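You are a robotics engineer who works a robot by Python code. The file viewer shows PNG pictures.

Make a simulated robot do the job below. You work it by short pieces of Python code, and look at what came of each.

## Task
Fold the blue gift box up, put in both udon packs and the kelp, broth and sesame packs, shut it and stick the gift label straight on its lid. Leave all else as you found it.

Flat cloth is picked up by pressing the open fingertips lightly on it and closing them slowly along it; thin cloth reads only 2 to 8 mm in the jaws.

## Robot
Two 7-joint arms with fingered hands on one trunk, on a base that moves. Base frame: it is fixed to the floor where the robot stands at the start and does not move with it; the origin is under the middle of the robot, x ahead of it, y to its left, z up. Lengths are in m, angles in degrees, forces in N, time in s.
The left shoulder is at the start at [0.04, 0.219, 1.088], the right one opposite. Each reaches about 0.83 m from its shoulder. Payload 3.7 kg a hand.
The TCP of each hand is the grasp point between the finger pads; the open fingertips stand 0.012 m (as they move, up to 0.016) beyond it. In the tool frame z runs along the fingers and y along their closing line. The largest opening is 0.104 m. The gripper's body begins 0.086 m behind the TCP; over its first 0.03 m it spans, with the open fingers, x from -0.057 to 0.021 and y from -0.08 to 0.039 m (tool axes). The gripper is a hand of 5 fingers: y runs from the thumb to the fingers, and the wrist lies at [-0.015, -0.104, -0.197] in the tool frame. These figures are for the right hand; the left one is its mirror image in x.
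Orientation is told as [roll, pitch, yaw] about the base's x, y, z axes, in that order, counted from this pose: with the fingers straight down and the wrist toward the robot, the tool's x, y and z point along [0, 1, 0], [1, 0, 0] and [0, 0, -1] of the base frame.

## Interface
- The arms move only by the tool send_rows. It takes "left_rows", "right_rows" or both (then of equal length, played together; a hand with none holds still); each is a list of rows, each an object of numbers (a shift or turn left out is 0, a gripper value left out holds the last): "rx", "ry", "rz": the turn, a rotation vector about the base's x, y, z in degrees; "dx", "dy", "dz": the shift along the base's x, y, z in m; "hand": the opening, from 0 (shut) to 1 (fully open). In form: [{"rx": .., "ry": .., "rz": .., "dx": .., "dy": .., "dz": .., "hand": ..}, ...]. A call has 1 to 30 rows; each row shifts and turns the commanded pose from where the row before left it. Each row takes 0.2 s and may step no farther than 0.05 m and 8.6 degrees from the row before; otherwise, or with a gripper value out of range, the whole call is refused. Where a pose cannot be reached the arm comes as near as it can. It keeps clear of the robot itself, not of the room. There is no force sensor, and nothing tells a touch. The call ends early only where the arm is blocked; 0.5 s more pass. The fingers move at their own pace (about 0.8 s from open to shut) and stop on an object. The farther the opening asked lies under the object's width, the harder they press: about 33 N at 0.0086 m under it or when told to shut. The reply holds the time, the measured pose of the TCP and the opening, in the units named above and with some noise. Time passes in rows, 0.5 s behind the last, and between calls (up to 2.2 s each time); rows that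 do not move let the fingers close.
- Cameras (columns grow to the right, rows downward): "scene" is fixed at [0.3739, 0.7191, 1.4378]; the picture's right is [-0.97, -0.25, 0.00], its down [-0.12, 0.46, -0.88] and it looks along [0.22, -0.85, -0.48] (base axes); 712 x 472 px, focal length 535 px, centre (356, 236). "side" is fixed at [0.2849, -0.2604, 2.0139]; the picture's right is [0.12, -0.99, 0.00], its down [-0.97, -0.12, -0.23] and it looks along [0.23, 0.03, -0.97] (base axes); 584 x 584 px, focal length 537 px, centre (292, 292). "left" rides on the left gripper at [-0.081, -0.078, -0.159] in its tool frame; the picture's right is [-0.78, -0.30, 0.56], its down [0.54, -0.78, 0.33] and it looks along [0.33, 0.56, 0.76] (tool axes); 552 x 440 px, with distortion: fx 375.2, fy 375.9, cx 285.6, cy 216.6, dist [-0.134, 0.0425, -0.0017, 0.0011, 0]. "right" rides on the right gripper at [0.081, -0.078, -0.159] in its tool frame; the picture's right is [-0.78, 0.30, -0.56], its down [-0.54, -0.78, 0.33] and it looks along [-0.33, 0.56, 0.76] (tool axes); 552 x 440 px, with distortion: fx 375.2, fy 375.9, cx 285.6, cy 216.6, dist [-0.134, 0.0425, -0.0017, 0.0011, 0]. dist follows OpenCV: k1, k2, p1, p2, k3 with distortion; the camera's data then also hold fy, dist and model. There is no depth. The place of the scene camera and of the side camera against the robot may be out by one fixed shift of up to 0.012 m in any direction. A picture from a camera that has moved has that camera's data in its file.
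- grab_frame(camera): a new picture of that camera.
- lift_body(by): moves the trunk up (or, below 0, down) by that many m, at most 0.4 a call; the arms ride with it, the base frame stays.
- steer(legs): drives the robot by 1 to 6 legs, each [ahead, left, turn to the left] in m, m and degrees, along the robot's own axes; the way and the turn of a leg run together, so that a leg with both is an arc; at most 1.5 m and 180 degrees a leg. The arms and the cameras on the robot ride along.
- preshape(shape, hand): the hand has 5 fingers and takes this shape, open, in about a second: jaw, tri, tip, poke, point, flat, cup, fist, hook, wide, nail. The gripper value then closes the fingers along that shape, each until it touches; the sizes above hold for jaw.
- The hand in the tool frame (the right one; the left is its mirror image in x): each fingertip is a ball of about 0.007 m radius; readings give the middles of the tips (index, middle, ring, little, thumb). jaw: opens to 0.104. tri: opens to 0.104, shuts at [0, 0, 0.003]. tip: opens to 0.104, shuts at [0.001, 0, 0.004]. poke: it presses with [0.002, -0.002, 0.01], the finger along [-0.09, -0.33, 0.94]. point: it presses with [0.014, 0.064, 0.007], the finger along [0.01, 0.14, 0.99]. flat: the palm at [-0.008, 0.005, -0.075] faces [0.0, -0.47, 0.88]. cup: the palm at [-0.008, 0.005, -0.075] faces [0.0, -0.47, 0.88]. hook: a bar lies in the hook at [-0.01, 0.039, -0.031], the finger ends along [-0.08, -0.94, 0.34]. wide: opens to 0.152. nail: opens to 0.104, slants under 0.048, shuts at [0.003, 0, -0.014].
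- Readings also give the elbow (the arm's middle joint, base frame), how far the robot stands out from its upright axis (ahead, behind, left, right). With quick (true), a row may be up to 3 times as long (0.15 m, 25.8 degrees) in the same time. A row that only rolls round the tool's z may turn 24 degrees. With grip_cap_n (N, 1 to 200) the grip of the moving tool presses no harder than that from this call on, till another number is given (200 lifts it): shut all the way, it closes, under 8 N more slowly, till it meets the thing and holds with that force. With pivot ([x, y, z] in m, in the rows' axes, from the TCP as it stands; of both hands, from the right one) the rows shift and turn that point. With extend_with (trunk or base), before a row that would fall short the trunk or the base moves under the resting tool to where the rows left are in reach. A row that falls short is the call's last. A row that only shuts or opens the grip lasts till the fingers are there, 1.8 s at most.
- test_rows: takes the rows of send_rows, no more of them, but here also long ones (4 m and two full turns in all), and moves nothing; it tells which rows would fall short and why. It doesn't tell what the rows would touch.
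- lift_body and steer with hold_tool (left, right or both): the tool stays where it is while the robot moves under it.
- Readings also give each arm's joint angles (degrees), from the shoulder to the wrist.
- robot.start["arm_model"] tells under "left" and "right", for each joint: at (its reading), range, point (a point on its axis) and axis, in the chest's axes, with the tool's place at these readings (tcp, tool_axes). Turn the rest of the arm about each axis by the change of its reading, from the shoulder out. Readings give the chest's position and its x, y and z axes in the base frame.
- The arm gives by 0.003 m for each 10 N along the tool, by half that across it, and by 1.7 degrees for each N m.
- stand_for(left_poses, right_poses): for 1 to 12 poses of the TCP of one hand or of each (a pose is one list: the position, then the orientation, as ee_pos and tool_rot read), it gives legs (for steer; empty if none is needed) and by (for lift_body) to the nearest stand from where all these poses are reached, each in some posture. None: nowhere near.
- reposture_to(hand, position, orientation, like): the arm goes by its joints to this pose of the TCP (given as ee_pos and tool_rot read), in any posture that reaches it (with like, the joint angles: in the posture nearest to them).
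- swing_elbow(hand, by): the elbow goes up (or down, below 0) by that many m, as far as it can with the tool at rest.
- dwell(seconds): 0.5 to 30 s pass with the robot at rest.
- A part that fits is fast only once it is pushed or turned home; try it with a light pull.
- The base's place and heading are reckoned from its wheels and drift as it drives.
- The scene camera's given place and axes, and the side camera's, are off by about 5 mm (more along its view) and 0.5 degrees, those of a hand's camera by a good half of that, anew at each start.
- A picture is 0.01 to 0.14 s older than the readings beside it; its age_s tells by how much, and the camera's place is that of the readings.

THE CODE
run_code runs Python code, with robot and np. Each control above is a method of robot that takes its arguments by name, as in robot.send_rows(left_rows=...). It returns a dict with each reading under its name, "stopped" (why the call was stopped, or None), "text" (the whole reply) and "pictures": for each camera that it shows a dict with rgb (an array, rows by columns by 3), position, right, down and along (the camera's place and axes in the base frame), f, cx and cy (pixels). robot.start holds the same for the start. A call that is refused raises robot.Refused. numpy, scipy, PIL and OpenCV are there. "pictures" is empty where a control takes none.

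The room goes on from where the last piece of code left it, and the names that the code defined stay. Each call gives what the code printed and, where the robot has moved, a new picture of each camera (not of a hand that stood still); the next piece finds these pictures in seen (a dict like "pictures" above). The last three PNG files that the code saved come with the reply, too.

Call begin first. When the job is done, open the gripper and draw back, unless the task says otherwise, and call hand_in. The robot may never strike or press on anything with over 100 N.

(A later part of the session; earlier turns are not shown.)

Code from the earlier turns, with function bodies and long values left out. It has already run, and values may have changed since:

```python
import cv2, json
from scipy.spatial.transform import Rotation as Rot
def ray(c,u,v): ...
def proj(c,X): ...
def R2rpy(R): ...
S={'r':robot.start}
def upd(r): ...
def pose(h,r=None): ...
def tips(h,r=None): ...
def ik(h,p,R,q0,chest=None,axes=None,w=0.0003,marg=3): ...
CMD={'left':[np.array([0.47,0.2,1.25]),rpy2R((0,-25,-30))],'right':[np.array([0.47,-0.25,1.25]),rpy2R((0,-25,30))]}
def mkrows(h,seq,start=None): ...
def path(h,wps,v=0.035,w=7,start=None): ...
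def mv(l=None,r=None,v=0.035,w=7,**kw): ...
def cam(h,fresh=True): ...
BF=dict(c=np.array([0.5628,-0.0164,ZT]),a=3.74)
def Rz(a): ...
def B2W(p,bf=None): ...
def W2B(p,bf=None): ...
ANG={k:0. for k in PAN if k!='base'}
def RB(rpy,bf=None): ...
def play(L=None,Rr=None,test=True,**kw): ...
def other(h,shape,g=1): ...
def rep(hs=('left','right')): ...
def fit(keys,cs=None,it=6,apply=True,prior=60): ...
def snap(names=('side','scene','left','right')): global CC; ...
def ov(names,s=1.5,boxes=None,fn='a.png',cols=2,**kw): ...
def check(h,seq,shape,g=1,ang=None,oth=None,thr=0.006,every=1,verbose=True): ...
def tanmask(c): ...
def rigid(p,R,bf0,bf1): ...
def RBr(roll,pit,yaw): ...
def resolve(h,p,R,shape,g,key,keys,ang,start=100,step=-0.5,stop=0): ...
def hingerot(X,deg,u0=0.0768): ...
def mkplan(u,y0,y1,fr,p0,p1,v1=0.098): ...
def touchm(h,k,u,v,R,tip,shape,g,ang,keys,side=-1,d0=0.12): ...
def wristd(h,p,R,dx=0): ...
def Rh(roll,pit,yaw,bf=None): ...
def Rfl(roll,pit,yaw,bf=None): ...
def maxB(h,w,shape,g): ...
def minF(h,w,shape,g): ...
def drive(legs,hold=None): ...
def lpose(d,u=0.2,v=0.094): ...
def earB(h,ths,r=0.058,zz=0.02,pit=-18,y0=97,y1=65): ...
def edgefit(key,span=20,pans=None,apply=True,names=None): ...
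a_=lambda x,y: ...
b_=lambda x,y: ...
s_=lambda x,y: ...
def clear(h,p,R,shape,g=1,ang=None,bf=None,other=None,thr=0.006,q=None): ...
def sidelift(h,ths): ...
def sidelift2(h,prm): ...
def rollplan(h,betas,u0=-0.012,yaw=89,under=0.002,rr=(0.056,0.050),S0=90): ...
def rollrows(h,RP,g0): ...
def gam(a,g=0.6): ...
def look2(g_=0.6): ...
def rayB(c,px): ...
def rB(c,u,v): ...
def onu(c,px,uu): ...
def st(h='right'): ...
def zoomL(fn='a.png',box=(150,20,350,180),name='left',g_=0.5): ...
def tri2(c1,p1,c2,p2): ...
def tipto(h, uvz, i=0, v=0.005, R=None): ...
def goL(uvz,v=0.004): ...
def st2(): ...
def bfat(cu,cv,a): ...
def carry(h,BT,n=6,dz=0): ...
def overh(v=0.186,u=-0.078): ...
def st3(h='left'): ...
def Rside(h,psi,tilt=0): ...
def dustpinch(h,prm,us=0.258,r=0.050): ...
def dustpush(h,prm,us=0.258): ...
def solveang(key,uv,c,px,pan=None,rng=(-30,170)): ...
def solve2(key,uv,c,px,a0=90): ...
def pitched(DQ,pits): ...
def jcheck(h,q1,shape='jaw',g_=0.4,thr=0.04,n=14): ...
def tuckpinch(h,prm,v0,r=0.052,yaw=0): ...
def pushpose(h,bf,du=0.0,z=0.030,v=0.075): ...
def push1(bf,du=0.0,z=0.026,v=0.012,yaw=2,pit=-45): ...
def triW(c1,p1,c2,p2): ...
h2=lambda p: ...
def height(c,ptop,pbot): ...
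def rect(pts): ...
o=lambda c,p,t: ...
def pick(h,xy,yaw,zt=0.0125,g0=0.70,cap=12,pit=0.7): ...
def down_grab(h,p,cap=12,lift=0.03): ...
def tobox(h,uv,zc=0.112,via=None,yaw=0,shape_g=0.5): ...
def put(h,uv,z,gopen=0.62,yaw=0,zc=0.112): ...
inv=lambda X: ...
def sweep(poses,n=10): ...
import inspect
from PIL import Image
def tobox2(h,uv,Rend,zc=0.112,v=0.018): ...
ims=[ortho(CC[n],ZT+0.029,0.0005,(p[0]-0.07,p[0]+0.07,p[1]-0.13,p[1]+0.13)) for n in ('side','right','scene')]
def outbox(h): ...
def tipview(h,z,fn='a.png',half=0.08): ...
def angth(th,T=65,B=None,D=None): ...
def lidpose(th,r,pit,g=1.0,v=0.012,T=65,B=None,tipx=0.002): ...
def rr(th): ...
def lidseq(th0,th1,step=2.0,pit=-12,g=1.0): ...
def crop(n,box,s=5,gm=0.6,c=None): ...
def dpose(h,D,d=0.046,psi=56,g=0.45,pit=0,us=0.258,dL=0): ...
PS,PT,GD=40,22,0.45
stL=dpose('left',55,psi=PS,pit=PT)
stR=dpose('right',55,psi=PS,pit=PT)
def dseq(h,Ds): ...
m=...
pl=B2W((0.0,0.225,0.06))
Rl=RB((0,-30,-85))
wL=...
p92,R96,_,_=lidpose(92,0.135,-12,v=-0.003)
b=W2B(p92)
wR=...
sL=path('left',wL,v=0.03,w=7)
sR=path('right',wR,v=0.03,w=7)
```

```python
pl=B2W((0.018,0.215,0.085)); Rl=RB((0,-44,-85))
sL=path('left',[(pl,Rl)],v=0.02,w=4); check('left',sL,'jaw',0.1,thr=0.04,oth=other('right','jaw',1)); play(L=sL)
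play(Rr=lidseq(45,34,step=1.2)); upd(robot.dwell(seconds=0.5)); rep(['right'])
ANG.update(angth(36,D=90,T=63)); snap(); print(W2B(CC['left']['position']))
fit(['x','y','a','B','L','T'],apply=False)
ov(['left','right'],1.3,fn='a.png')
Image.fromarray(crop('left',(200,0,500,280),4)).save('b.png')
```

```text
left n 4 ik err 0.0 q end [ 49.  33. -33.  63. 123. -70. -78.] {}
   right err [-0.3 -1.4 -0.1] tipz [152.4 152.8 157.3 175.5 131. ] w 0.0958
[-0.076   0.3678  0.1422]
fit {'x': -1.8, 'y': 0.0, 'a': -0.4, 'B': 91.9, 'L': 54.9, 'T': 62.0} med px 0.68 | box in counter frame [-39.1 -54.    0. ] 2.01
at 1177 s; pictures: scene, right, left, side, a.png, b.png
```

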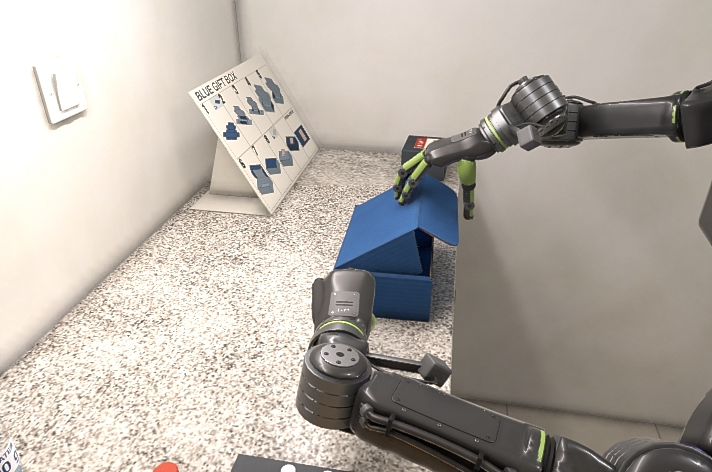

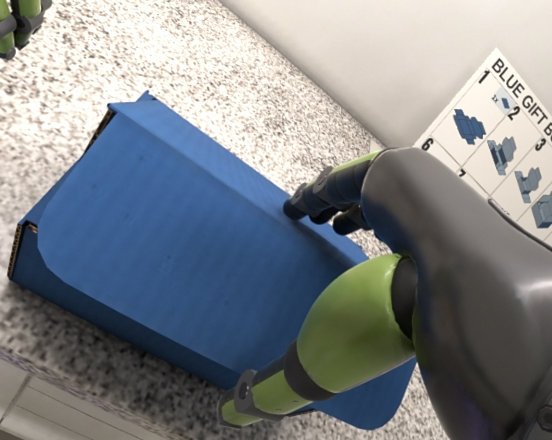

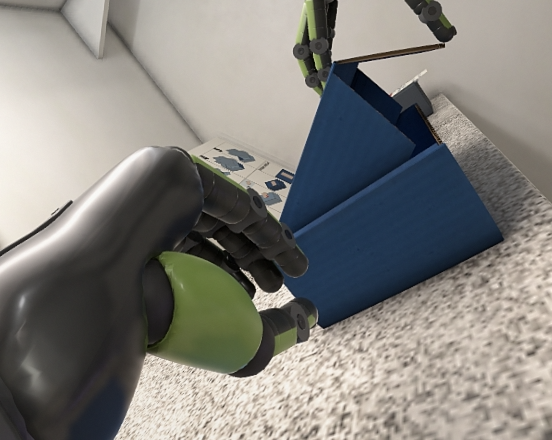

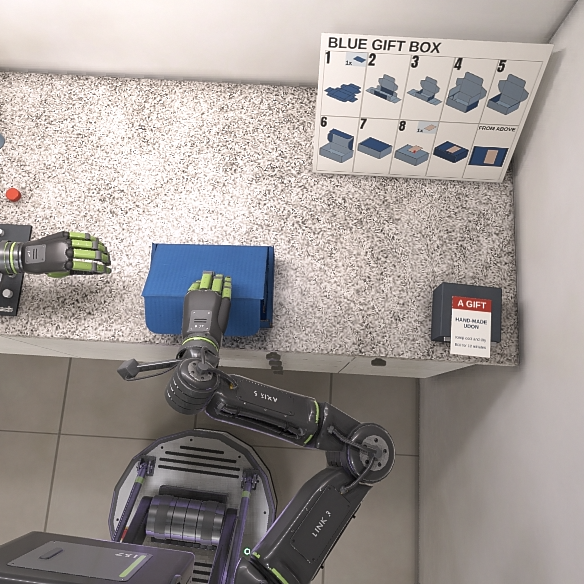

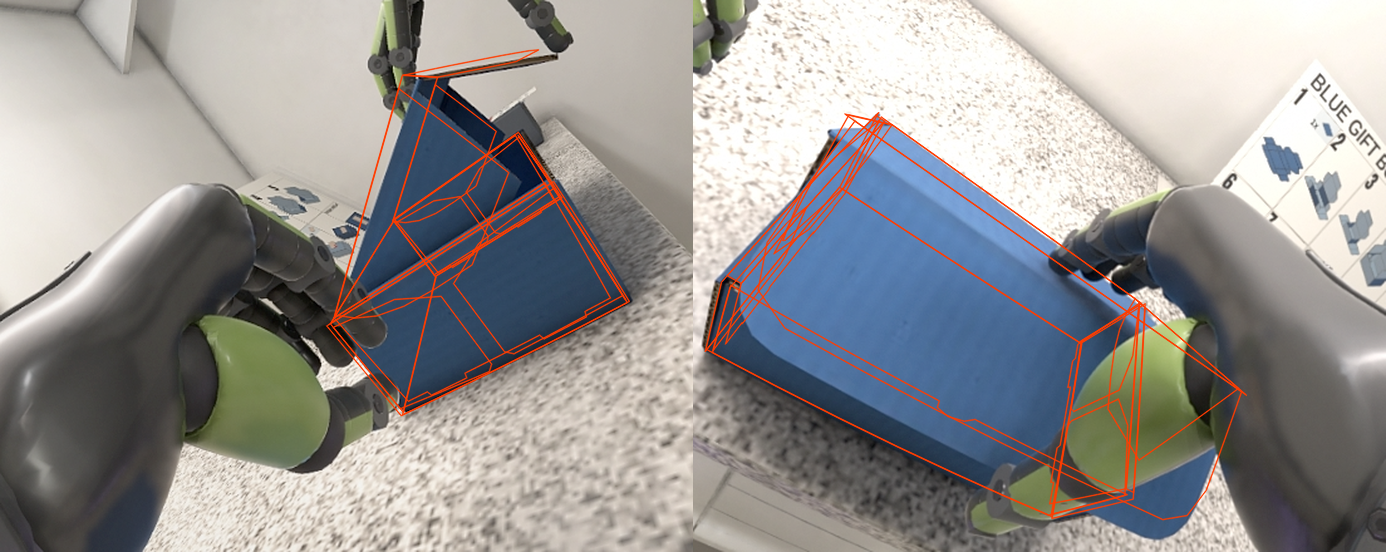

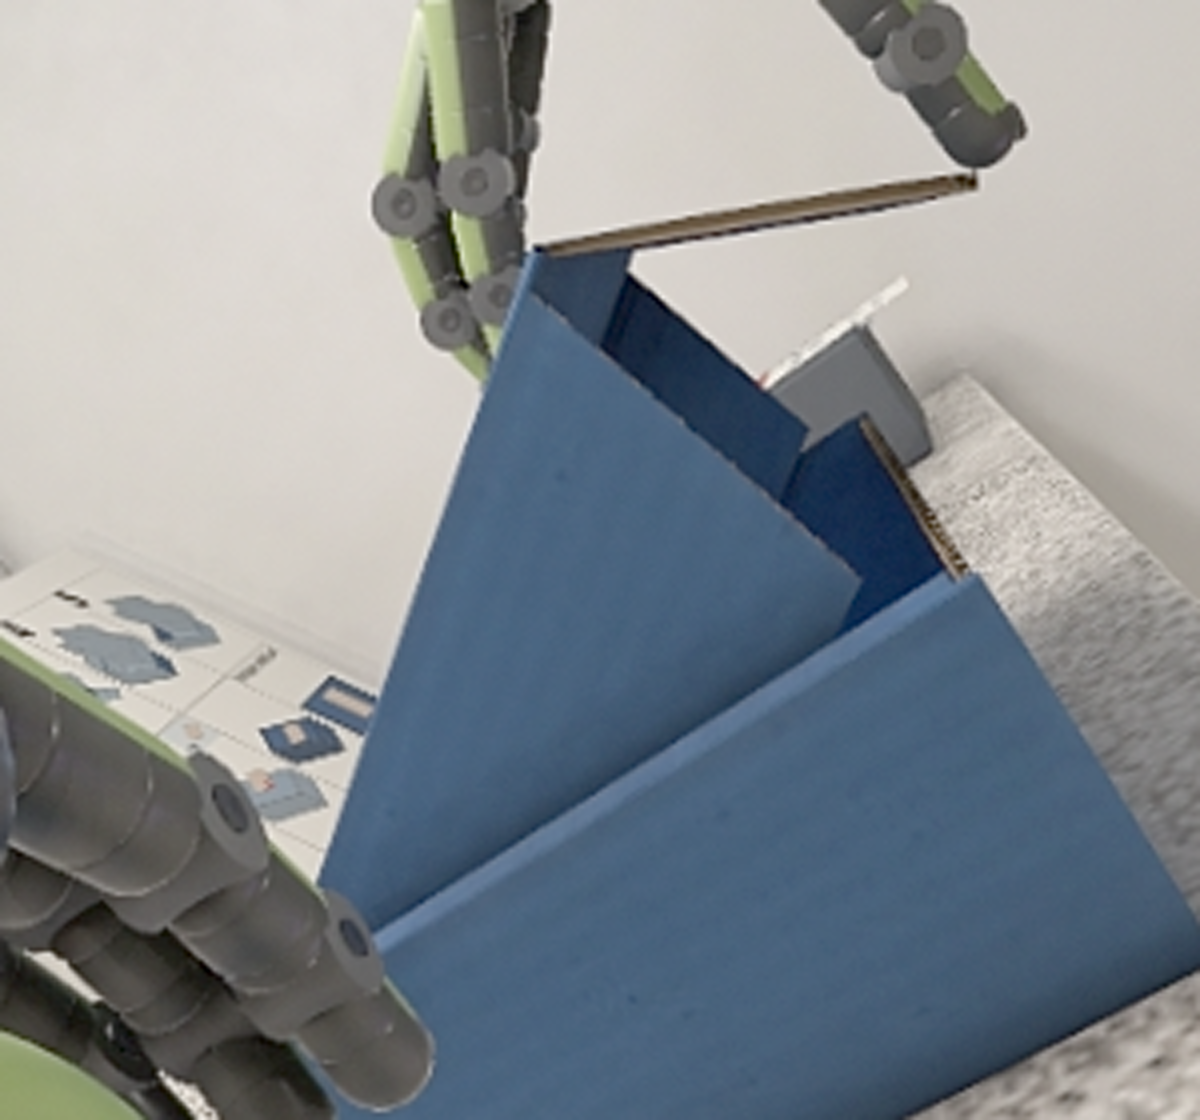

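```python
def onv(c,px,v):
    d=np.array(ray(c,*px)).ravel(); o_=W2B(c['position']); d=Rz(BF['a']).T@d; t=(v-o_[1])/d[1]; return (o_+t*d)[[0,2]]
q4=lambda p:(200+p[0]/4-0.5,p[1]/4-0.5)
c=CC['left']
for nm,p,v in [('fold',(540,252),0.109),('tuck tip near',(972,180),0.085),('F top near',(958,572),0.1172),('F top far',(866,418),-0.1172),('S corner',(977,574),0.1216),('D corner',(860,580),0.109),('D root',(533,292),0.109),('fold far',(632,252),-0.109),('lid edge low',(322,880),0.11),('thumb',(978,132),-0.003)]:
    print(nm,(onv(c,q4(p),v)*1000).round(1))
print((W2B(tips('right'))*1000).round(1))
def prof(c,v,box=(-0.15,0.10,0.04,0.19),res=0.0002,ang=None,fn='b.png',pts=None):
    us=np.arange(box[1],box[0],-res); zs=np.arange(box[3],box[2],-res); UU,ZZ=np.meshgrid(us,zs)
    P=np.stack([UU.ravel(),np.full(UU.size,v),ZZ.ravel()],1)@Rz(BF['a']).T+BF['c']; uv=proj(c,P)
    im=cv2.remap(c['rgb'],uv[:,0].reshape(UU.shape).astype(np.float32),uv[:,1].reshape(UU.shape).astype(np.float32),cv2.INTER_CUBIC)
    im=((im/255.)**0.6*255).astype(np.uint8)
    for u in np.arange(np.ceil(box[0]*100),box[1]*100+.1,1):
        x=int((box[1]-u/100)/res); cv2.line(im,(x,0),(x,8),(255,0,0),1); cv2.putText(im,str(int(u*10)),(x-14,22),0,0.4,(200,0,0),1)
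        for z in np.arange(np.ceil(box[2]*100),box[3]*100+.1,1): cv2.circle(im,(x,int((box[3]-z/100)/res)),1,(255,0,0),-1)
    for z in np.arange(np.ceil(box[2]*100),box[3]*100+.1,1): cv2.putText(im,str(int(z*10)),(2,int((box[3]-z/100)/res)+4),0,0.4,(200,0,0),1)
    if fn: Image.fromarray(im).save(fn)
    return im
prof(c,0.107);
```

```text
Traceback (most recent call last):
  File "code252", line 6, in <module>
    print(nm,(onv(c,q4(p),v)*1000).round(1))
              ~~~^^^^^^^^^^^
  File "code252", line 2, in onv
    d=np.array(ray(c,*px)).ravel(); o_=W2B(c['position']); d=Rz(BF['a']).T@d; t=(v-o_[1])/d[1]; return (o_+t*d)[[0,2]]
                                                             ~~~~~~~~~~~~~^~
ValueError: matmul: Input operand 1 has a mismatch in its core dimension 0, with gufunc signature (n?,k),(k,m?)->(n?,m?) (size 6 is different from 3)
at 1177 s; pictures: none, as the robot has not moved
```

```python
def onv(c,px,v):
    d=np.array(ray(c,*px)[1]).ravel(); o_=W2B(c['position']); d=Rz(BF['a']).T@d; t=(v-o_[1])/d[1]; return (o_+t*d)[[0,2]]
c=CC['left']
for nm,p,v in [('fold',(540,252),0.109),('tuck tip near',(972,180),0.085),('F top near',(958,572),0.1172),('F top far',(866,418),-0.1172),('S corner',(977,574),0.1216),('D corner',(860,580),0.109),('D root',(533,292),0.109),('fold far',(632,252),-0.109),('lid edge low',(322,880),0.11),('thumb',(978,132),-0.003)]:
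    print(nm,(onv(c,q4(p),v)*1000).round(1))
print((W2B(tips('right'))*1000).round(1))
def prof(c,v,box=(-0.15,0.10,0.04,0.19),res=0.0002,ang=None,fn='b.png',pts=None):
    us=np.arange(box[1],box[0],-res); zs=np.arange(box[3],box[2],-res); UU,ZZ=np.meshgrid(us,zs)
    P=np.stack([UU.ravel(),np.full(UU.size,v),ZZ.ravel()],1)@Rz(BF['a']).T+BF['c']; uv=proj(c,P)
    im=cv2.remap(c['rgb'],uv[:,0].reshape(UU.shape).astype(np.float32),uv[:,1].reshape(UU.shape).astype(np.float32),cv2.INTER_CUBIC)
    im=((im/255.)**0.6*255).astype(np.uint8)
    for u in np.arange(np.ceil(box[0]*100),box[1]*100+.1,1):
        x=int((box[1]-u/100)/res); cv2.line(im,(x,0),(x,8),(255,0,0),1); cv2.putText(im,str(int(u*10)),(x-14,22),0,0.4,(200,0,0),1)
        for z in np.arange(np.ceil(box[2]*100),box[3]*100+.1,1): cv2.circle(im,(x,int((box[3]-z/100)/res)),1,(255,0,0),-1)
    for z in np.arange(np.ceil(box[2]*100),box[3]*100+.1,1): cv2.putText(im,str(int(z*10)),(2,int((box[3]-z/100)/res)+4),0,0.4,(200,0,0),1)
    if fn: Image.fromarray(im).save(fn)
    return im
prof(c,0.107);
```

```text
fold [-52.5 161.1]
tuck tip near [-115.1  127.9]
F top near [-77.9  80.5]
F top far [-82.2  78.6]
S corner [-80.1  79.7]
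D corner [-64.3  86.5]
D root [-47.9 156.7]
fold far [-54.3 160.2]
lid edge low [47.7 95.3]
thumb [-133.6  131.1]
[[ -24.8    2.5  152.4]
 [ -17.7  -12.9  152.8]
 [ -19.1  -29.6  157.3]
 [ -24.3  -45.3  175.5]
 [-133.4   -2.3  131. ]]
at 1177 s; pictures: b.png
```

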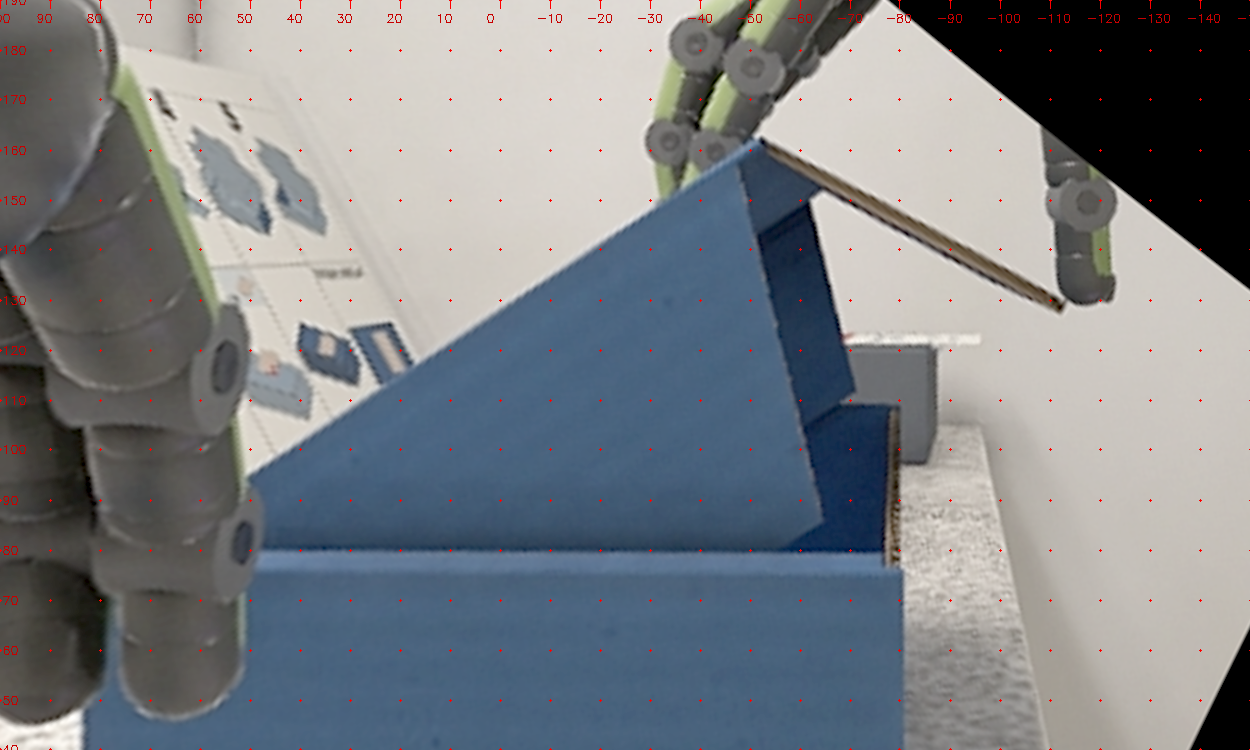

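```python
from scipy.optimize import brentq
H2=np.array([0.0725,0.0785]); LL=0.1497; TL=0.0695
def geo(th,T):
    t=np.radians(th);a=np.radians(th-T);l=np.array([-np.cos(t),np.sin(t)]);nl=np.array([np.sin(t),np.cos(t)])
    return l,nl,H2+LL*l,np.array([-np.cos(a),np.sin(a)]),np.array([np.sin(a),np.cos(a)])
def frompts(F,Th,v=-0.003):
    d=F-Th; pit=-np.degrees(np.arctan2(d[1],d[0]))-0.9; R=RB((0,pit,0)); m=(F+Th)/2
    return B2W((m[0],v,m[1]))-R@np.array([0,-0.0003,0.0035]),R,pit
def pinchpose(th,T,g=None,rf=0.118,rt=0.047):
    l,nl,fo,t,nt=geo(th,T); Th=fo+rt*t+0.0085*nt; Ff=lambda r:H2+r*l+0.0081*nl
    if g is not None: rf=brentq(lambda r:np.linalg.norm(Ff(r)-Th)-(0.0145+0.1035*g),0.06,0.146)
    F=Ff(rf); g=(np.linalg.norm(F-Th)-0.0145)/0.1035
    p,R,pit=frompts(F,Th); return p,R,float(round(g,4)),rf,pit
def fingerpose(th,rf,pit,g,n=0.0081,v=-0.003):
    l,nl,fo,t,nt=geo(th,60); F=H2+rf*l+n*nl; R=RB((0,pit,0))
    return B2W((F[0],v,F[1]))-R@np.array([0,0.0068+0.0517*g,0.0038]),R,g
for T in (55,61,70,80,85,93,100,107): print(T,[np.round(x,3) for x in pinchpose(33,T)[2:]])
print(W2B(CMD['right'][0]),W2B(fingerpose(33.3,0.118,-12,1)[0]))
seq=[fingerpose(33.3,0.118,pt,1.0) for pt in (-12,-9,-6,-3,0)]+[fingerpose(33.3,0.118,0,g_) for g_ in (0.94,0.88,0.82,0.76,0.70,0.65)]
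seq+=[pinchpose(33,T,g_)[:3] for T,g_ in [(57,0.615),(61,0.615),(65,0.58),(69,0.58),(73,0.548),(77,0.548),(81,0.516),(85,0.516)]]
q=S['r']['right_joint angles']
for e in seq[::3]+seq[-1:]:
    q,er=ik('right',e[0],e[1],q); print(W2B(e[0]).round(4),e[2],q.round(0),round(er,4))
# repeat of the same grip value is left out so that it holds
def dedup(seq,g0=None):
    out=[]
    for p,R,g_ in seq:
        out.append((p,R,None if (g0 is not None and abs(g_-g0)<1e-3) else g_)); g0=g_
    return out
play(Rr=dedup(seq,1.0)); rep(['right']); print((W2B(tips('right'))*1000).round(1))
snap(('left','right')); prof(CC['left'],0.107);
```

```text
55 [np.float64(0.611), np.float64(0.118), np.float64(-0.35)]
61 [np.float64(0.6), np.float64(0.118), np.float64(-3.96)]
70 [np.float64(0.579), np.float64(0.118), np.float64(-9.414)]
80 [np.float64(0.552), np.float64(0.118), np.float64(-15.548)]
85 [np.float64(0.536), np.float64(0.118), np.float64(-18.652)]
93 [np.float64(0.508), np.float64(0.118), np.float64(-23.683)]
100 [np.float64(0.482), np.float64(0.118), np.float64(-28.164)]
107 [np.float64(0.453), np.float64(0.118), np.float64(-32.737)]
[-0.0758 -0.001   0.1448] [-0.0797 -0.003   0.1416]
[-0.0797 -0.003   0.1416] 1.0 [ 68.  36. -62. 122.  35. -92.  63.] 0.0
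[-0.0803 -0.003   0.1508] 1.0 [ 72.  33. -59. 115.  46. -97.  59.] 0.0
[-0.074  -0.003   0.1539] 0.88 [ 73.  31. -59. 111.  49. -97.  57.] 0.0
[-0.0647 -0.003   0.1539] 0.7 [ 73.  31. -59. 108.  49. -96.  56.] 0.0
[-0.0594 -0.003   0.1505] 0.615 [ 72.  31. -60. 110.  46. -94.  57.] 0.0
[-0.0602 -0.003   0.1474] 0.548 [ 69.  35. -62. 118.  35. -90.  61.] 0.0
[-0.0577 -0.003   0.1432] 0.516 [ 65.  37. -64. 122.  24. -86.  65.] 0.0
[-0.0577 -0.003   0.1432] 0.516 [ 65.  37. -64. 122.  24. -86.  65.] 0.0
   right err [-0.3 -1.6  2.3] tipz [156.7 160.  161.1 174.8 127.2] w 0.0834
[[-14.2   1.7 156.7]
 [ -9.5 -15.6 160. ]
 [-15.3 -32.5 161.1]
 [-19.9 -47.3 174.8]
 [-96.7  -3.2 127.2]]
at 1184 s; pictures: scene, right, side, b.png
```

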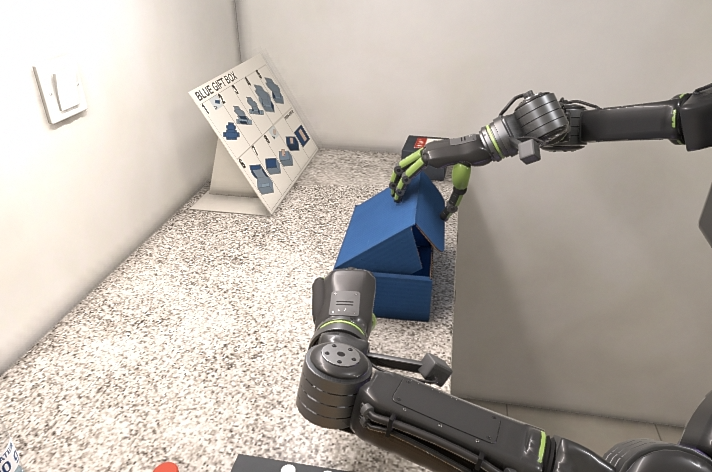

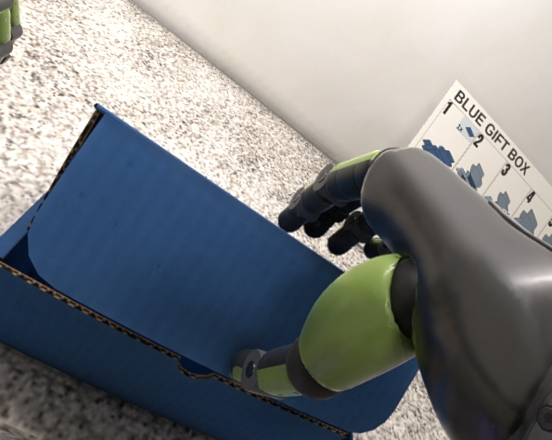

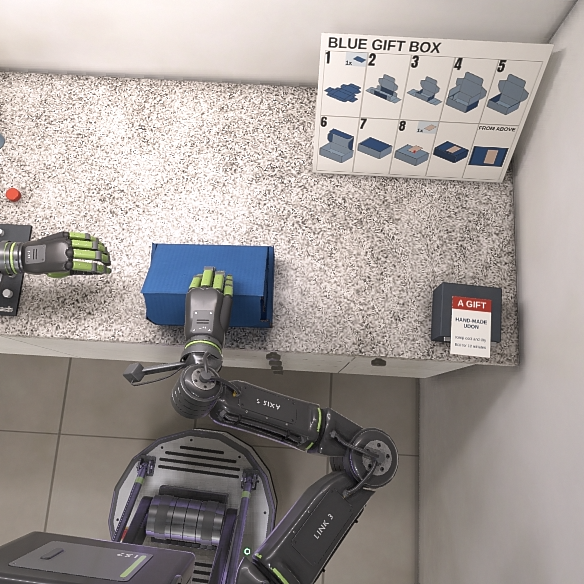

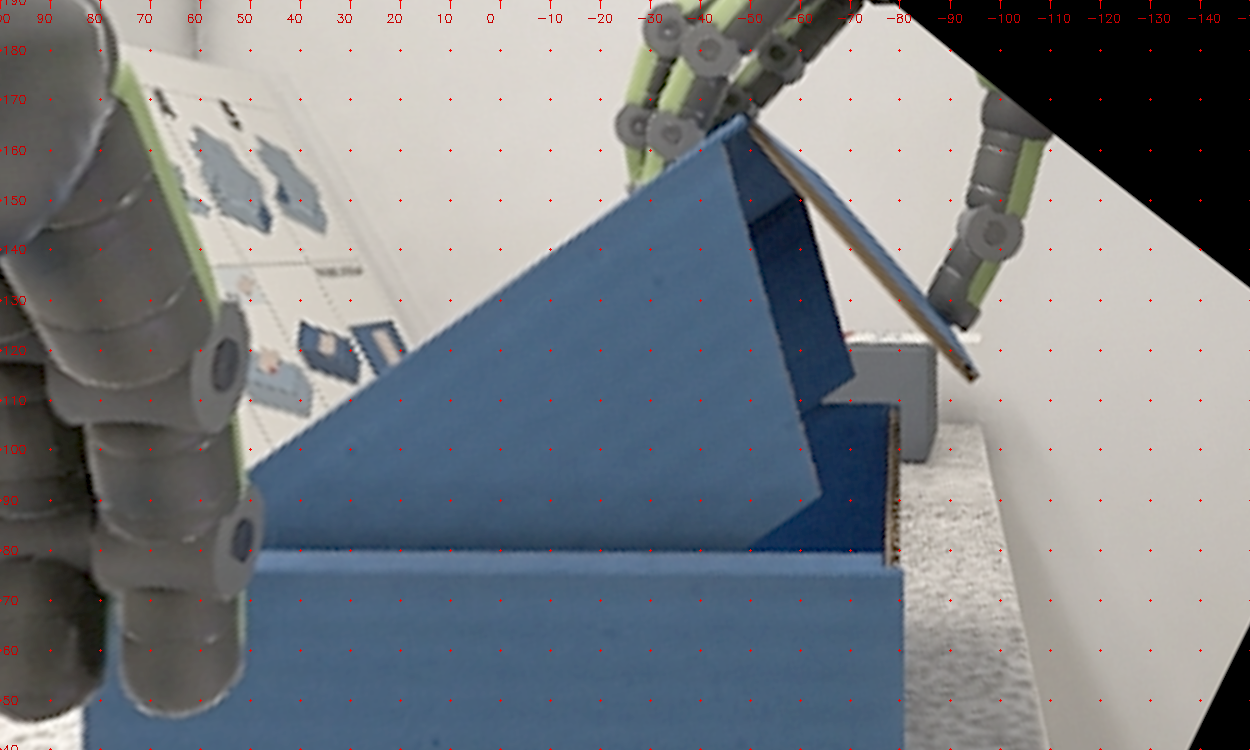

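```python
print(S['r']['right_fingertips'])
for i in range(3):
    r=upd(robot.dwell(seconds=0.7)); print(r['right_gripper_width'], r['right_fingertips'], (W2B(pose('right')[0])*1000).round(1))
snap(('left','right')); prof(CC['left'],0.107);
```

```text
[[0.0062, 0.0451, 0.0052], [-0.0111, 0.0507, 0.0037], [-0.028, 0.0456, 0.0005], [-0.0427, 0.0462, -0.0139], [0.0014, -0.0425, 0.0034]]
0.0611 [[0.0064, 0.0375, 0.0035], [-0.0113, 0.0413, 0.0032], [-0.0271, 0.0367, -0.0003], [-0.0422, 0.0374, -0.012], [0.0, -0.0361, 0.0033]] [-58.3  -4.6 145. ]
0.0533 [[0.0062, 0.0337, 0.0044], [-0.0112, 0.0361, 0.0048], [-0.0274, 0.0333, 0.0008], [-0.0426, 0.0315, -0.0121], [-0.0003, -0.0329, 0.0024]] [-58.4  -4.6 145.1]
0.0503 [[0.0064, 0.0327, 0.004], [-0.0104, 0.0328, 0.0045], [-0.0274, 0.0317, 0.0008], [-0.0436, 0.0299, -0.012], [-0.0001, -0.0317, 0.0029]] [-58.4  -4.7 145.1]
at 1187 s; pictures: scene, right, side, b.png
```

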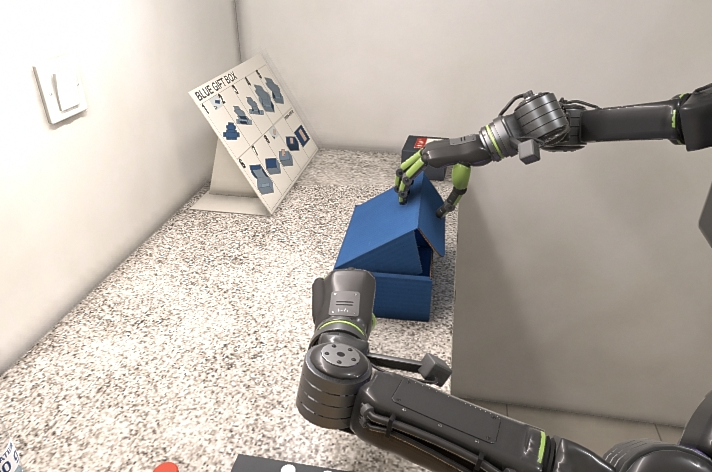

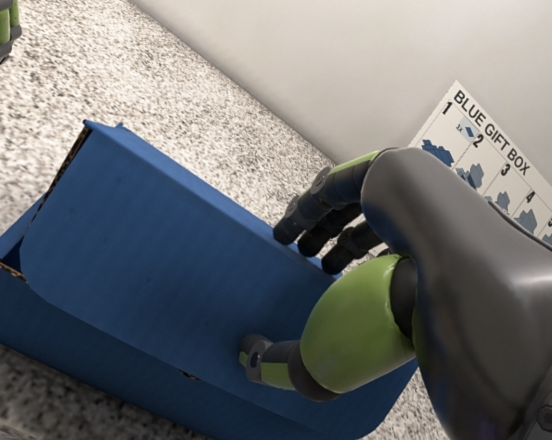

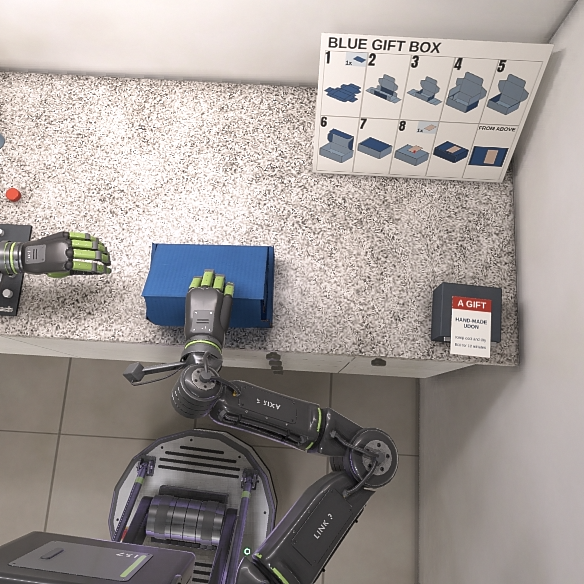

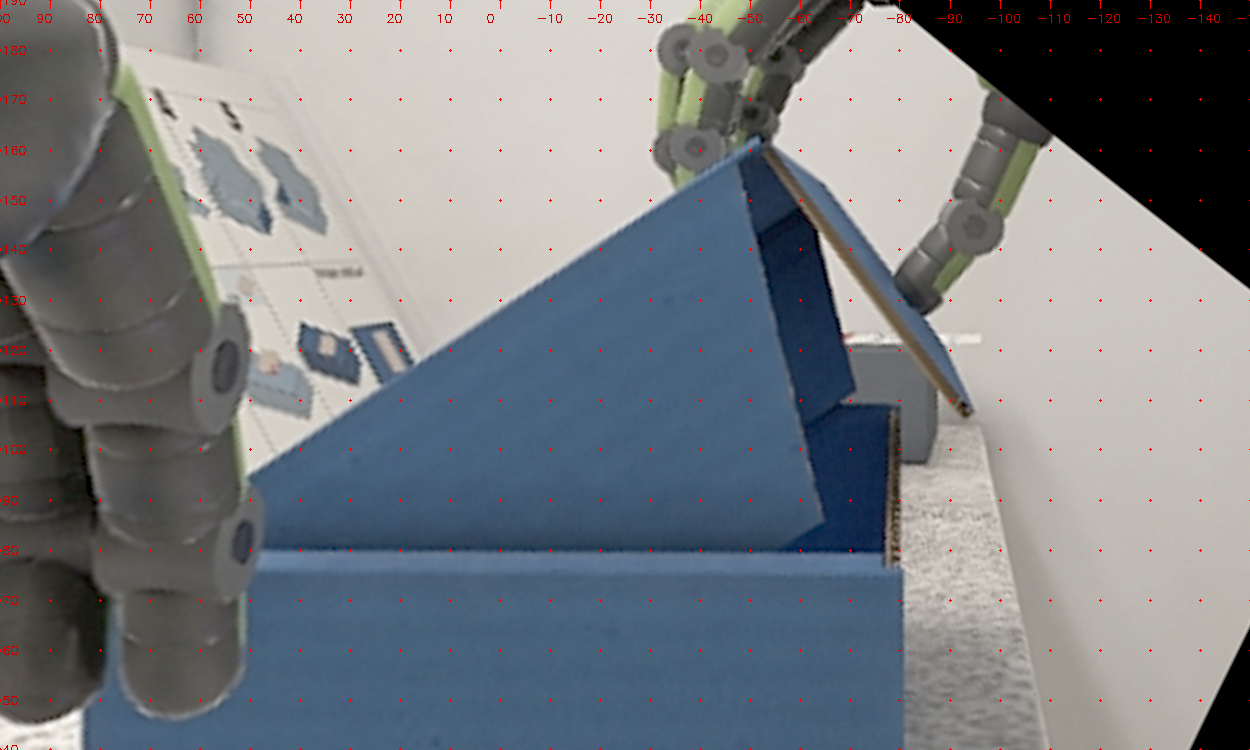

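```python
def rectv(c,v,box,res=0.00025):
    us=np.arange(box[1],box[0],-res); zs=np.arange(box[3],box[2],-res); UU,ZZ=np.meshgrid(us,zs)
    P=np.stack([UU.ravel(),np.full(UU.size,v),ZZ.ravel()],1)@Rz(BF['a']).T+BF['c']; uv=proj(c,P)
    im=cv2.remap(c['rgb'],uv[:,0].reshape(UU.shape).astype(np.float32),uv[:,1].reshape(UU.shape).astype(np.float32),cv2.INTER_LINEAR)
    return im.astype(np.float32),UU,ZZ
def meas(c,dbg=False):
    im,U,Z=rectv(c,0.107,(-0.11,0.04,0.05,0.175)); R_,G_,B_=im[...,0],im[...,1],im[...,2]
    blue=(B_>R_*1.35+4)&(B_>25)
    # lid line: top of the blue in columns behind the fingers
    P=[]
    for j in np.where((U[0]>-0.015)&(U[0]<0.012))[0]:
        i=np.where(blue[:,j]&(Z[:,j]>0.085))[0]
        k=[a for a in i if blue[a:a+20,j].all()]
        if k: P.append((U[0,j],Z[k[0],j]))
    P=np.array(P)
    # front edge of the side wall
    E=[U[0,np.where(blue[i])[0].max()] for i in np.where((Z[:,0]>0.055)&(Z[:,0]<0.07))[0]]
    ue=float(np.median(E)); du=ue-(-0.0806)
    H=H2+[du,0]; m=P.mean(0); d=m-H; th=np.degrees(np.arctan2(d[1],-d[0])-np.arcsin(0.0012/np.linalg.norm(d)))
    fo=H+LL*np.array([-np.cos(np.radians(th)),np.sin(np.radians(th))])
    brown=(R_>B_*1.25+3)&(R_<150)&(R_>G_)
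    rr_=np.hypot(U-fo[0],Z-fo[1]); sel=brown&(rr_>0.006)&(rr_<0.046)&(Z<fo[1]-0.004)&(U<fo[0]+0.004)&(Z>0.112)
    X=np.c_[U[sel],Z[sel]]
    vx,vz,x0,z0=cv2.fitLine((X*1000).astype(np.float32),cv2.DIST_HUBER,0,0.01,0.01).ravel(); t=np.array([vx,vz])*(-1 if vz>0 else 1); c0=np.array([x0,z0])/1000
    f2=c0+((fo-c0)@t)*t; tip=f2+0.0705*t; a=np.degrees(np.arctan2(t[1],-t[0]))
    Fw=np.array([-0.0784+du,0.0795]); mg=np.linalg.norm(Fw-H)-0.0011-np.linalg.norm(tip-H)
    out=dict(th=th,T=th-a,du=du*1000,margin=mg*1000,n=len(X),tip=(tip*1000).round(1),fold=(f2*1000).round(1))
    if dbg:
        o_=((im/255)**0.6*255).astype(np.uint8); o_[sel]=(255,0,0); Image.fromarray(o_).save('a.png')
    return out
print(meas(CC['left'],True))
r=upd(robot.dwell(seconds=0.5)); print(r['right_gripper_width'],r['right_fingertips']); print((W2B(tips('right'))*1000).round(1))
import time; t0=time.time(); c=cam('left'); print(meas(c),time.time()-t0)
```

```text
{'th': np.float64(33.37293898036329), 'T': np.float64(86.65797316005079), 'du': 0.09999999999990572, 'margin': np.float64(-19.33905677807951), 'n': 1313, 'tip': array([-94.6, 104.3]), 'fold': array([-52.4, 160.8])}
0.0516 [[0.0064, 0.0327, 0.004], [-0.0106, 0.0344, 0.0036], [-0.0273, 0.0304, 0.0011], [-0.0436, 0.0299, -0.012], [-0.0004, -0.0331, 0.003]]
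[[-26.6   1.8 153. ]
 [-25.2 -15.2 153.9]
 [-29.8 -31.9 154.8]
 [-34.8 -48.2 166.8]
 [-88.5  -5.  130.5]]
{'th': np.float64(33.01328634364745), 'T': np.float64(85.51146673305175), 'du': 0.09999999999990572, 'margin': np.float64(-20.603203987390543), 'n': 1282, 'tip': array([-95.9, 104.1]), 'fold': array([-52.9, 160.1])} 0.6981046199798584
at 1187 s; pictures: scene, side, a.png
```

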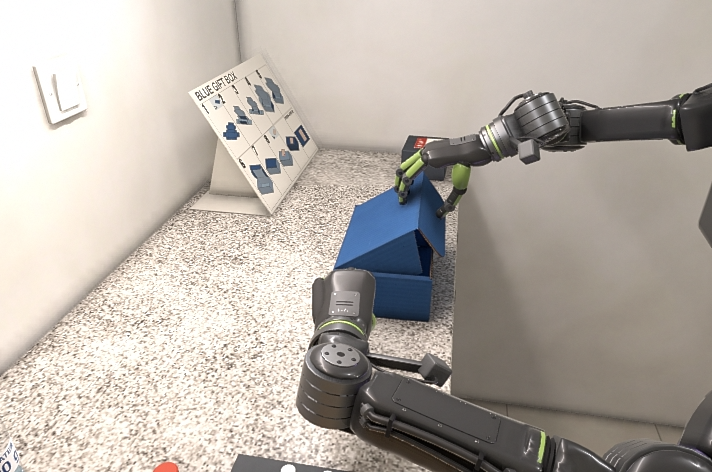

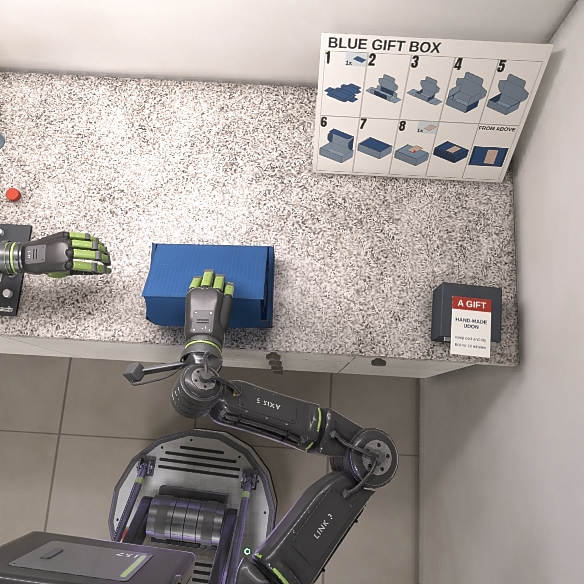

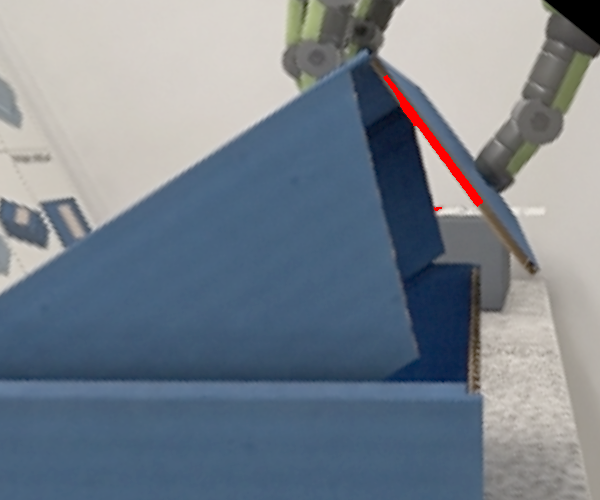

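```python
_RV={}
def rectv(c,v,box,res=0.0004):
    key=(v,box,res,tuple(np.round(_c0['position'],3)))
    if key not in _RV:
        us=np.arange(box[1],box[0],-res); zs=np.arange(box[3],box[2],-res); UU,ZZ=np.meshgrid(us,zs)
        P=np.stack([UU.ravel(),np.full(UU.size,v),ZZ.ravel()],1)@Rz(BF['a']).T+BF['c']; uv=proj(_c0,P)
        _RV[key]=(uv[:,0].reshape(UU.shape).astype(np.float32),uv[:,1].reshape(UU.shape).astype(np.float32),UU,ZZ)
    a,b,UU,ZZ=_RV[key]
    return cv2.remap(c['rgb'],a,b,cv2.INTER_LINEAR).astype(np.float32),UU,ZZ
_c0=CC['left']
src=inspect.getsource(meas).replace("&(Z>0.112)","&(Z>0.112)&(((U-H[0])*-np.cos(np.radians(th))+(Z-H[1])*np.sin(np.radians(th)))>0.146+0.363*((U-H[0])*np.sin(np.radians(th))+(Z-H[1])*np.cos(np.radians(th))))").replace("blue[a:a+20,j]","blue[a:a+12,j]").replace("k=[a for a in i if","k=[a for a in i[:6] if")
exec(src)
t0=time.time(); print(meas(c),time.time()-t0); t0=time.time(); print(meas(c),time.time()-t0)
RF,NF,RT,NT=0.1233,0.0087,0.0443,0.0103
def FT(th,T,du=0):
    l,nl,fo,t,nt=geo(th,T); return H2+[du,0]+RF*l+NF*nl, fo+[du,0]+RT*t+NT*nt
p0,R0,pit0=frompts(*FT(33.2,86)); OFFp=CMD['right'][0]-p0; OFFR=CMD['right'][1]@R0.T; print('offsets',(OFFp*1000).round(1),np.degrees(Rot.from_matrix(OFFR).as_rotvec()).round(2))
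def P2(th,T,du=0):
    p,R,pit=frompts(*FT(th,T,du)); return p+OFFp,OFFR@R
def sep(T): F,Th=FT(33,T); return np.linalg.norm(F-Th)
def gT(T): return 0.516+(sep(T)-sep(86)-0.00005*(T-86))/0.1035
print([ (T,round(sep(T),4),round(gT(T),3)) for T in (86,96,106.5,110)])
def PC(th,beta,T=106.5,du=0):
    F,_=FT(th,T,du); b=np.radians(beta); p,R,pit=frompts(F,F-sep(T)*np.array([np.cos(b),np.sin(b)])); return p+OFFp,OFFR@R
B1=[P2(t,T) for t,T in [(33.2,89),(33,94),(32.8,99),(32.5,103.5),(32.3,106.5)]]
B2=[P2(t,106.5) for t in (28.5,25,22)]
Cs=[PC(t,b) for t,b in [(20,35),(17.5,28),(14.5,21.5),(11,15),(8,10),(5,6)]]
q=S['r']['right_joint angles']
for e in B1+B2+Cs:
    q,er=ik('right',e[0],e[1],q); print((W2B(e[0])*1000).round(1),R2rpy(e[1]).round(1),q.round(0),round(er,4))
print(robot.test_rows(right_rows=mkrows('right',B1+B2+Cs))['text'])
```

```text
{'th': np.float64(32.83536692685688), 'T': np.float64(85.31103678769672), 'du': 0.6000000000007388, 'margin': np.float64(-21.080849854991925), 'n': 498, 'tip': array([-95.9, 104. ]), 'fold': array([-52.9, 159.9])} 0.03753948211669922
{'th': np.float64(32.83536692685688), 'T': np.float64(85.31103678769672), 'du': 0.6000000000007388, 'margin': np.float64(-21.080849854991925), 'n': 498, 'tip': array([-95.9, 104. ]), 'fold': array([-52.9, 159.9])} 0.007928609848022461
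offsets [ 0.   0.  -2.6] [ 0.05 -0.44 -0.  ]
[(86, np.float64(0.0656), np.float64(0.516)), (96, np.float64(0.0626), np.float64(0.483)), (106.5, np.float64(0.0591), np.float64(0.443)), (110, np.float64(0.0578), np.float64(0.429))]
[-58.2  -3.1 141.7] [  0.  -22.8   6.7] [ 55.  44. -69. 129.  -7. -69.  71.] 0.0
[-57.1  -3.1 139.7] [  0.  -26.3   6.7] [ 53.  44. -70. 129. -13. -67.  73.] 0.0
[-56.   -3.1 137.8] [  0.  -29.8   6.7] [ 51.  44. -71. 128. -20. -65.  76.] 0.0
[-54.9  -3.1 136. ] [  0.  -33.1   6.7] [ 49.  44. -71. 127. -27. -64.  78.] 0.0
[-54.2  -3.1 134.9] [  0.  -35.4   6.7] [ 47.  44. -71. 126. -31. -63.  80.] 0.0
[-57.8  -3.1 126.4] [ -0.  -39.2   6.7] [ 44.  44. -72. 125. -40. -62.  84.] 0.0
[-60.7  -3.1 118.3] [  0.  -42.7   6.7] [ 41.  44. -73. 123. -49. -61.  89.] 0.0
[-62.7  -3.1 111.3] [  0.  -45.7   6.7] [ 39.  43. -74. 121. -56. -61.  93.] 0.0
[-67.3  -3.1 111.5] [ -0.  -36.3   6.7] [ 44.  45. -74. 126. -38. -63.  84.] 0.0
[-71.   -3.1 110. ] [ -0.  -29.3   6.7] [ 48.  45. -74. 128. -26. -65.  79.] 0.0
[-74.3  -3.1 107.2] [  0.  -22.8   6.7] [ 51.  45. -73. 130. -14. -68.  75.] 0.0
[-77.2  -3.1 103.4] [  0.  -16.3   6.7] [ 54.  45. -72. 130.  -4. -70.  72.] 0.0
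[-79.   -3.1  99.7] [ -0.  -11.3   6.7] [ 57.  45. -71. 129.   5. -72.  70.] 0.0
[-80.2  -3.1  95.5] [-0.  -7.3  6.7] [ 58.  44. -71. 128.  11. -73.  68.] 0.0
every row is in reach
right fingertips at the last pose, as now bent (base frame): [[0.478, -0.066, 1.018], [0.483, -0.082, 1.019], [0.482, -0.099, 1.02], [0.479, -0.116, 1.031], [0.422, -0.086, 0.988]]
at 1187 s; pictures: scene, side
```

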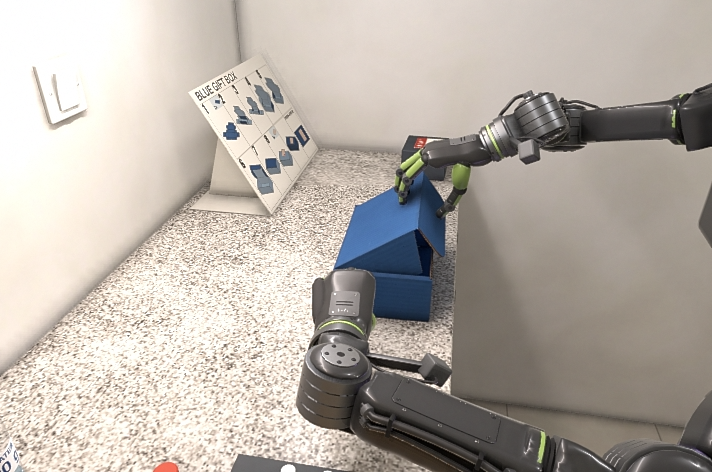

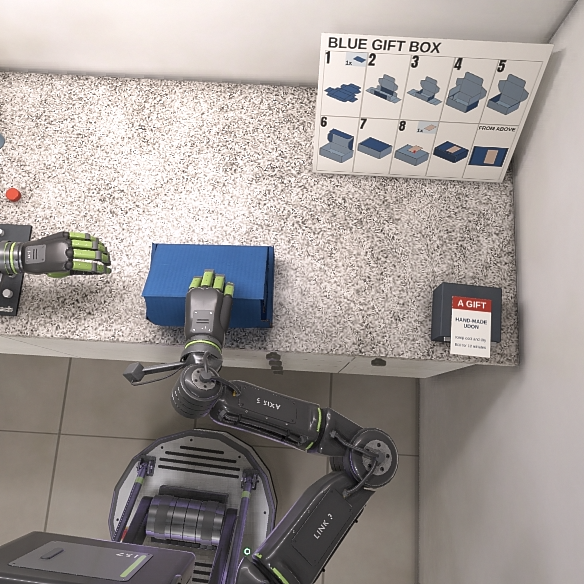

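```python
LOG=[]
def mm(tag):
    c=cam('left'); LOG.append((tag,c))
    try: m=meas(c)
    except Exception as e: m=dict(margin=-99,du=0,err=str(e))
    print(tag,S['r']['t'],{k:(np.round(v,1)) if not isinstance(v,str) else v for k,v in m.items()},'w',S['r']['right_gripper_width']); return m
Tc=106.5; gc=gT(Tc)
play(Rr=[B1[0]+(gc,)]+B1[1:],test=False); m=mm('fold')
for it in range(2):
    if -12<m['margin']<1.5:
        dT=(3.5-m['margin'])/1.2; Tc+=dT; g2=min(gT(Tc),gc-0.031) if dT>3.5 else None
        if g2: gc=g2
        play(Rr=[P2(32.3,Tc)+(g2,)],test=False); m=mm('more')
ok=1.5<=m['margin']<14
if ok:
    du=m['du']/1000-0.0004
    play(Rr=[P2(t,Tc,du) for t in (28.5,25,22)],test=False)
    ez=(pose('right')[0]-CMD['right'][0])[2]*1000; print('z err',ez); m2=mm('in')
    if ez<4.2 and m2.get('th',99)<24.5:
        play(Rr=[PC(t,b,Tc,du) for t,b in [(20,35),(17.5,28),(14.5,21.5),(11,15),(8,10),(5,6)]],test=False); rep(['right']); LOG.append(('down',cam('left')))
else:
    play(Rr=[P2(33,98)+(0.516,),P2(33.2,91),P2(33.2,86)],test=False)
ims=[prof(c,0.107,box=(-0.12,0.02,0.05,0.175),res=0.0003,fn=None) for t,c in LOG]
while len(ims)%3: ims.append(ims[0]*0)
Image.fromarray(np.vstack([np.hstack(ims[i:i+3]) for i in range(0,len(ims),3)])).save('b.png')
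```

```text
Traceback (most recent call last):
  File "code258", line 8, in <module>
    play(Rr=[B1[0]+(gc,)]+B1[1:],test=False); m=mm('fold')
    ~~~~^^^^^^^^^^^^^^^^^^^^^^^^^^^^^^^^^^^^
  File "code18", line 52, in play
    r=upd(robot.send_rows(**a,**kw))
          ~~~~~~~~~~~~~~~^^^^^^^^^^
Refused: row 1 steps farther than a row can; nothing moved
at 1187 s; pictures: scene, side
```

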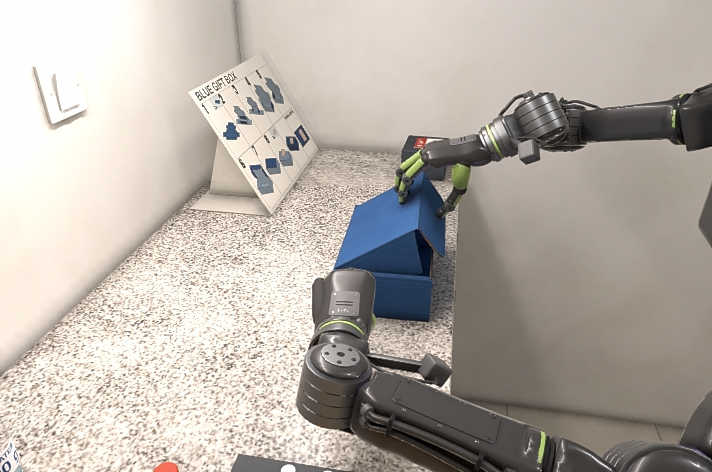

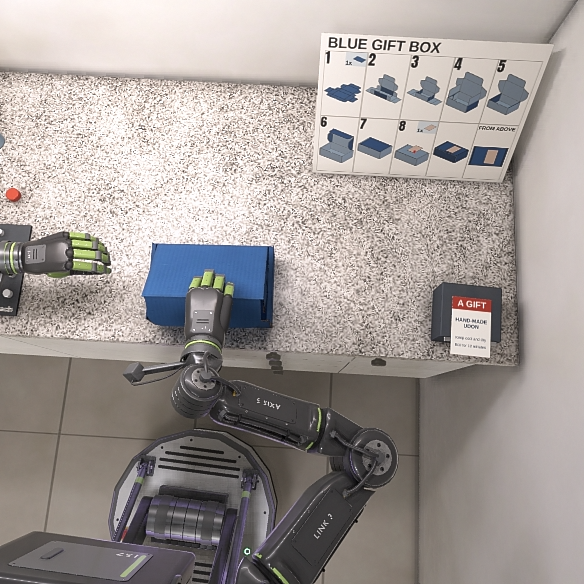

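```python
print(W2B(CMD['right'][0]),R2rpy(CMD['right'][1]),W2B(pose('right')[0]),R2rpy(pose('right')[1]))
for r_ in mkrows('right',[B1[0]+(gc,)]+B1[1:]+B2+Cs): print({k:round(v,4) for k,v in r_.items()})
print(gc, type(B1), type(B1[0]))
```

```text
[-0.0577 -0.003   0.1432] [ 0.0518 -0.4379 -0.0002] [-0.0586 -0.0046  0.1451] [  0.2 -20.8   6.8]
{'dx': -0.0004, 'dy': -0.0002, 'dz': -0.0015, 'rx': 1.2644, 'ry': -22.3241, 'rz': 6.6492, 'hand': 0.4429}
{'dx': 0.001, 'dy': 0.0001, 'dz': -0.002, 'rx': 0.41, 'ry': -3.4665, 'rz': 0.0}
{'dx': 0.0012, 'dy': 0.0001, 'dz': -0.0019, 'rx': 0.4147, 'ry': -3.5059, 'rz': -0.0}
{'dx': 0.001, 'dy': 0.0001, 'dz': -0.0018, 'rx': 0.3919, 'ry': -3.3132, 'rz': 0.0}
{'dx': 0.0007, 'dy': 0.0001, 'dz': -0.0011, 'rx': 0.264, 'ry': -2.2318, 'rz': 0.0}
{'dx': -0.0036, 'dy': -0.0004, 'dz': -0.0085, 'rx': 0.4463, 'ry': -3.7737, 'rz': 0.0}
{'dx': -0.0028, 'dy': -0.0003, 'dz': -0.0081, 'rx': 0.4111, 'ry': -3.4758, 'rz': -0.0}
{'dx': -0.002, 'dy': -0.0002, 'dz': -0.007, 'rx': 0.3524, 'ry': -2.9792, 'rz': -0.0}
{'dx': -0.0045, 'dy': -0.0005, 'dz': 0.0003, 'rx': -1.098, 'ry': 9.2839, 'rz': 0.0}
{'dx': -0.0037, 'dy': -0.0004, 'dz': -0.0016, 'rx': -0.8222, 'ry': 6.9515, 'rz': 0.0}
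{'dx': -0.0033, 'dy': -0.0004, 'dz': -0.0028, 'rx': -0.7635, 'ry': 6.455, 'rz': -0.0}
{'dx': -0.0029, 'dy': -0.0003, 'dz': -0.0038, 'rx': -0.7635, 'ry': 6.455, 'rz': -0.0}
{'dx': -0.0018, 'dy': -0.0002, 'dz': -0.0036, 'rx': -0.5873, 'ry': 4.9654, 'rz': 0.0}
{'dx': -0.0012, 'dy': -0.0001, 'dz': -0.0042, 'rx': -0.4698, 'ry': 3.9723, 'rz': 0.0}
0.4429291727046797 <class 'list'> <class 'tuple'>
at 1187 s; pictures: none, as the robot has not moved
```

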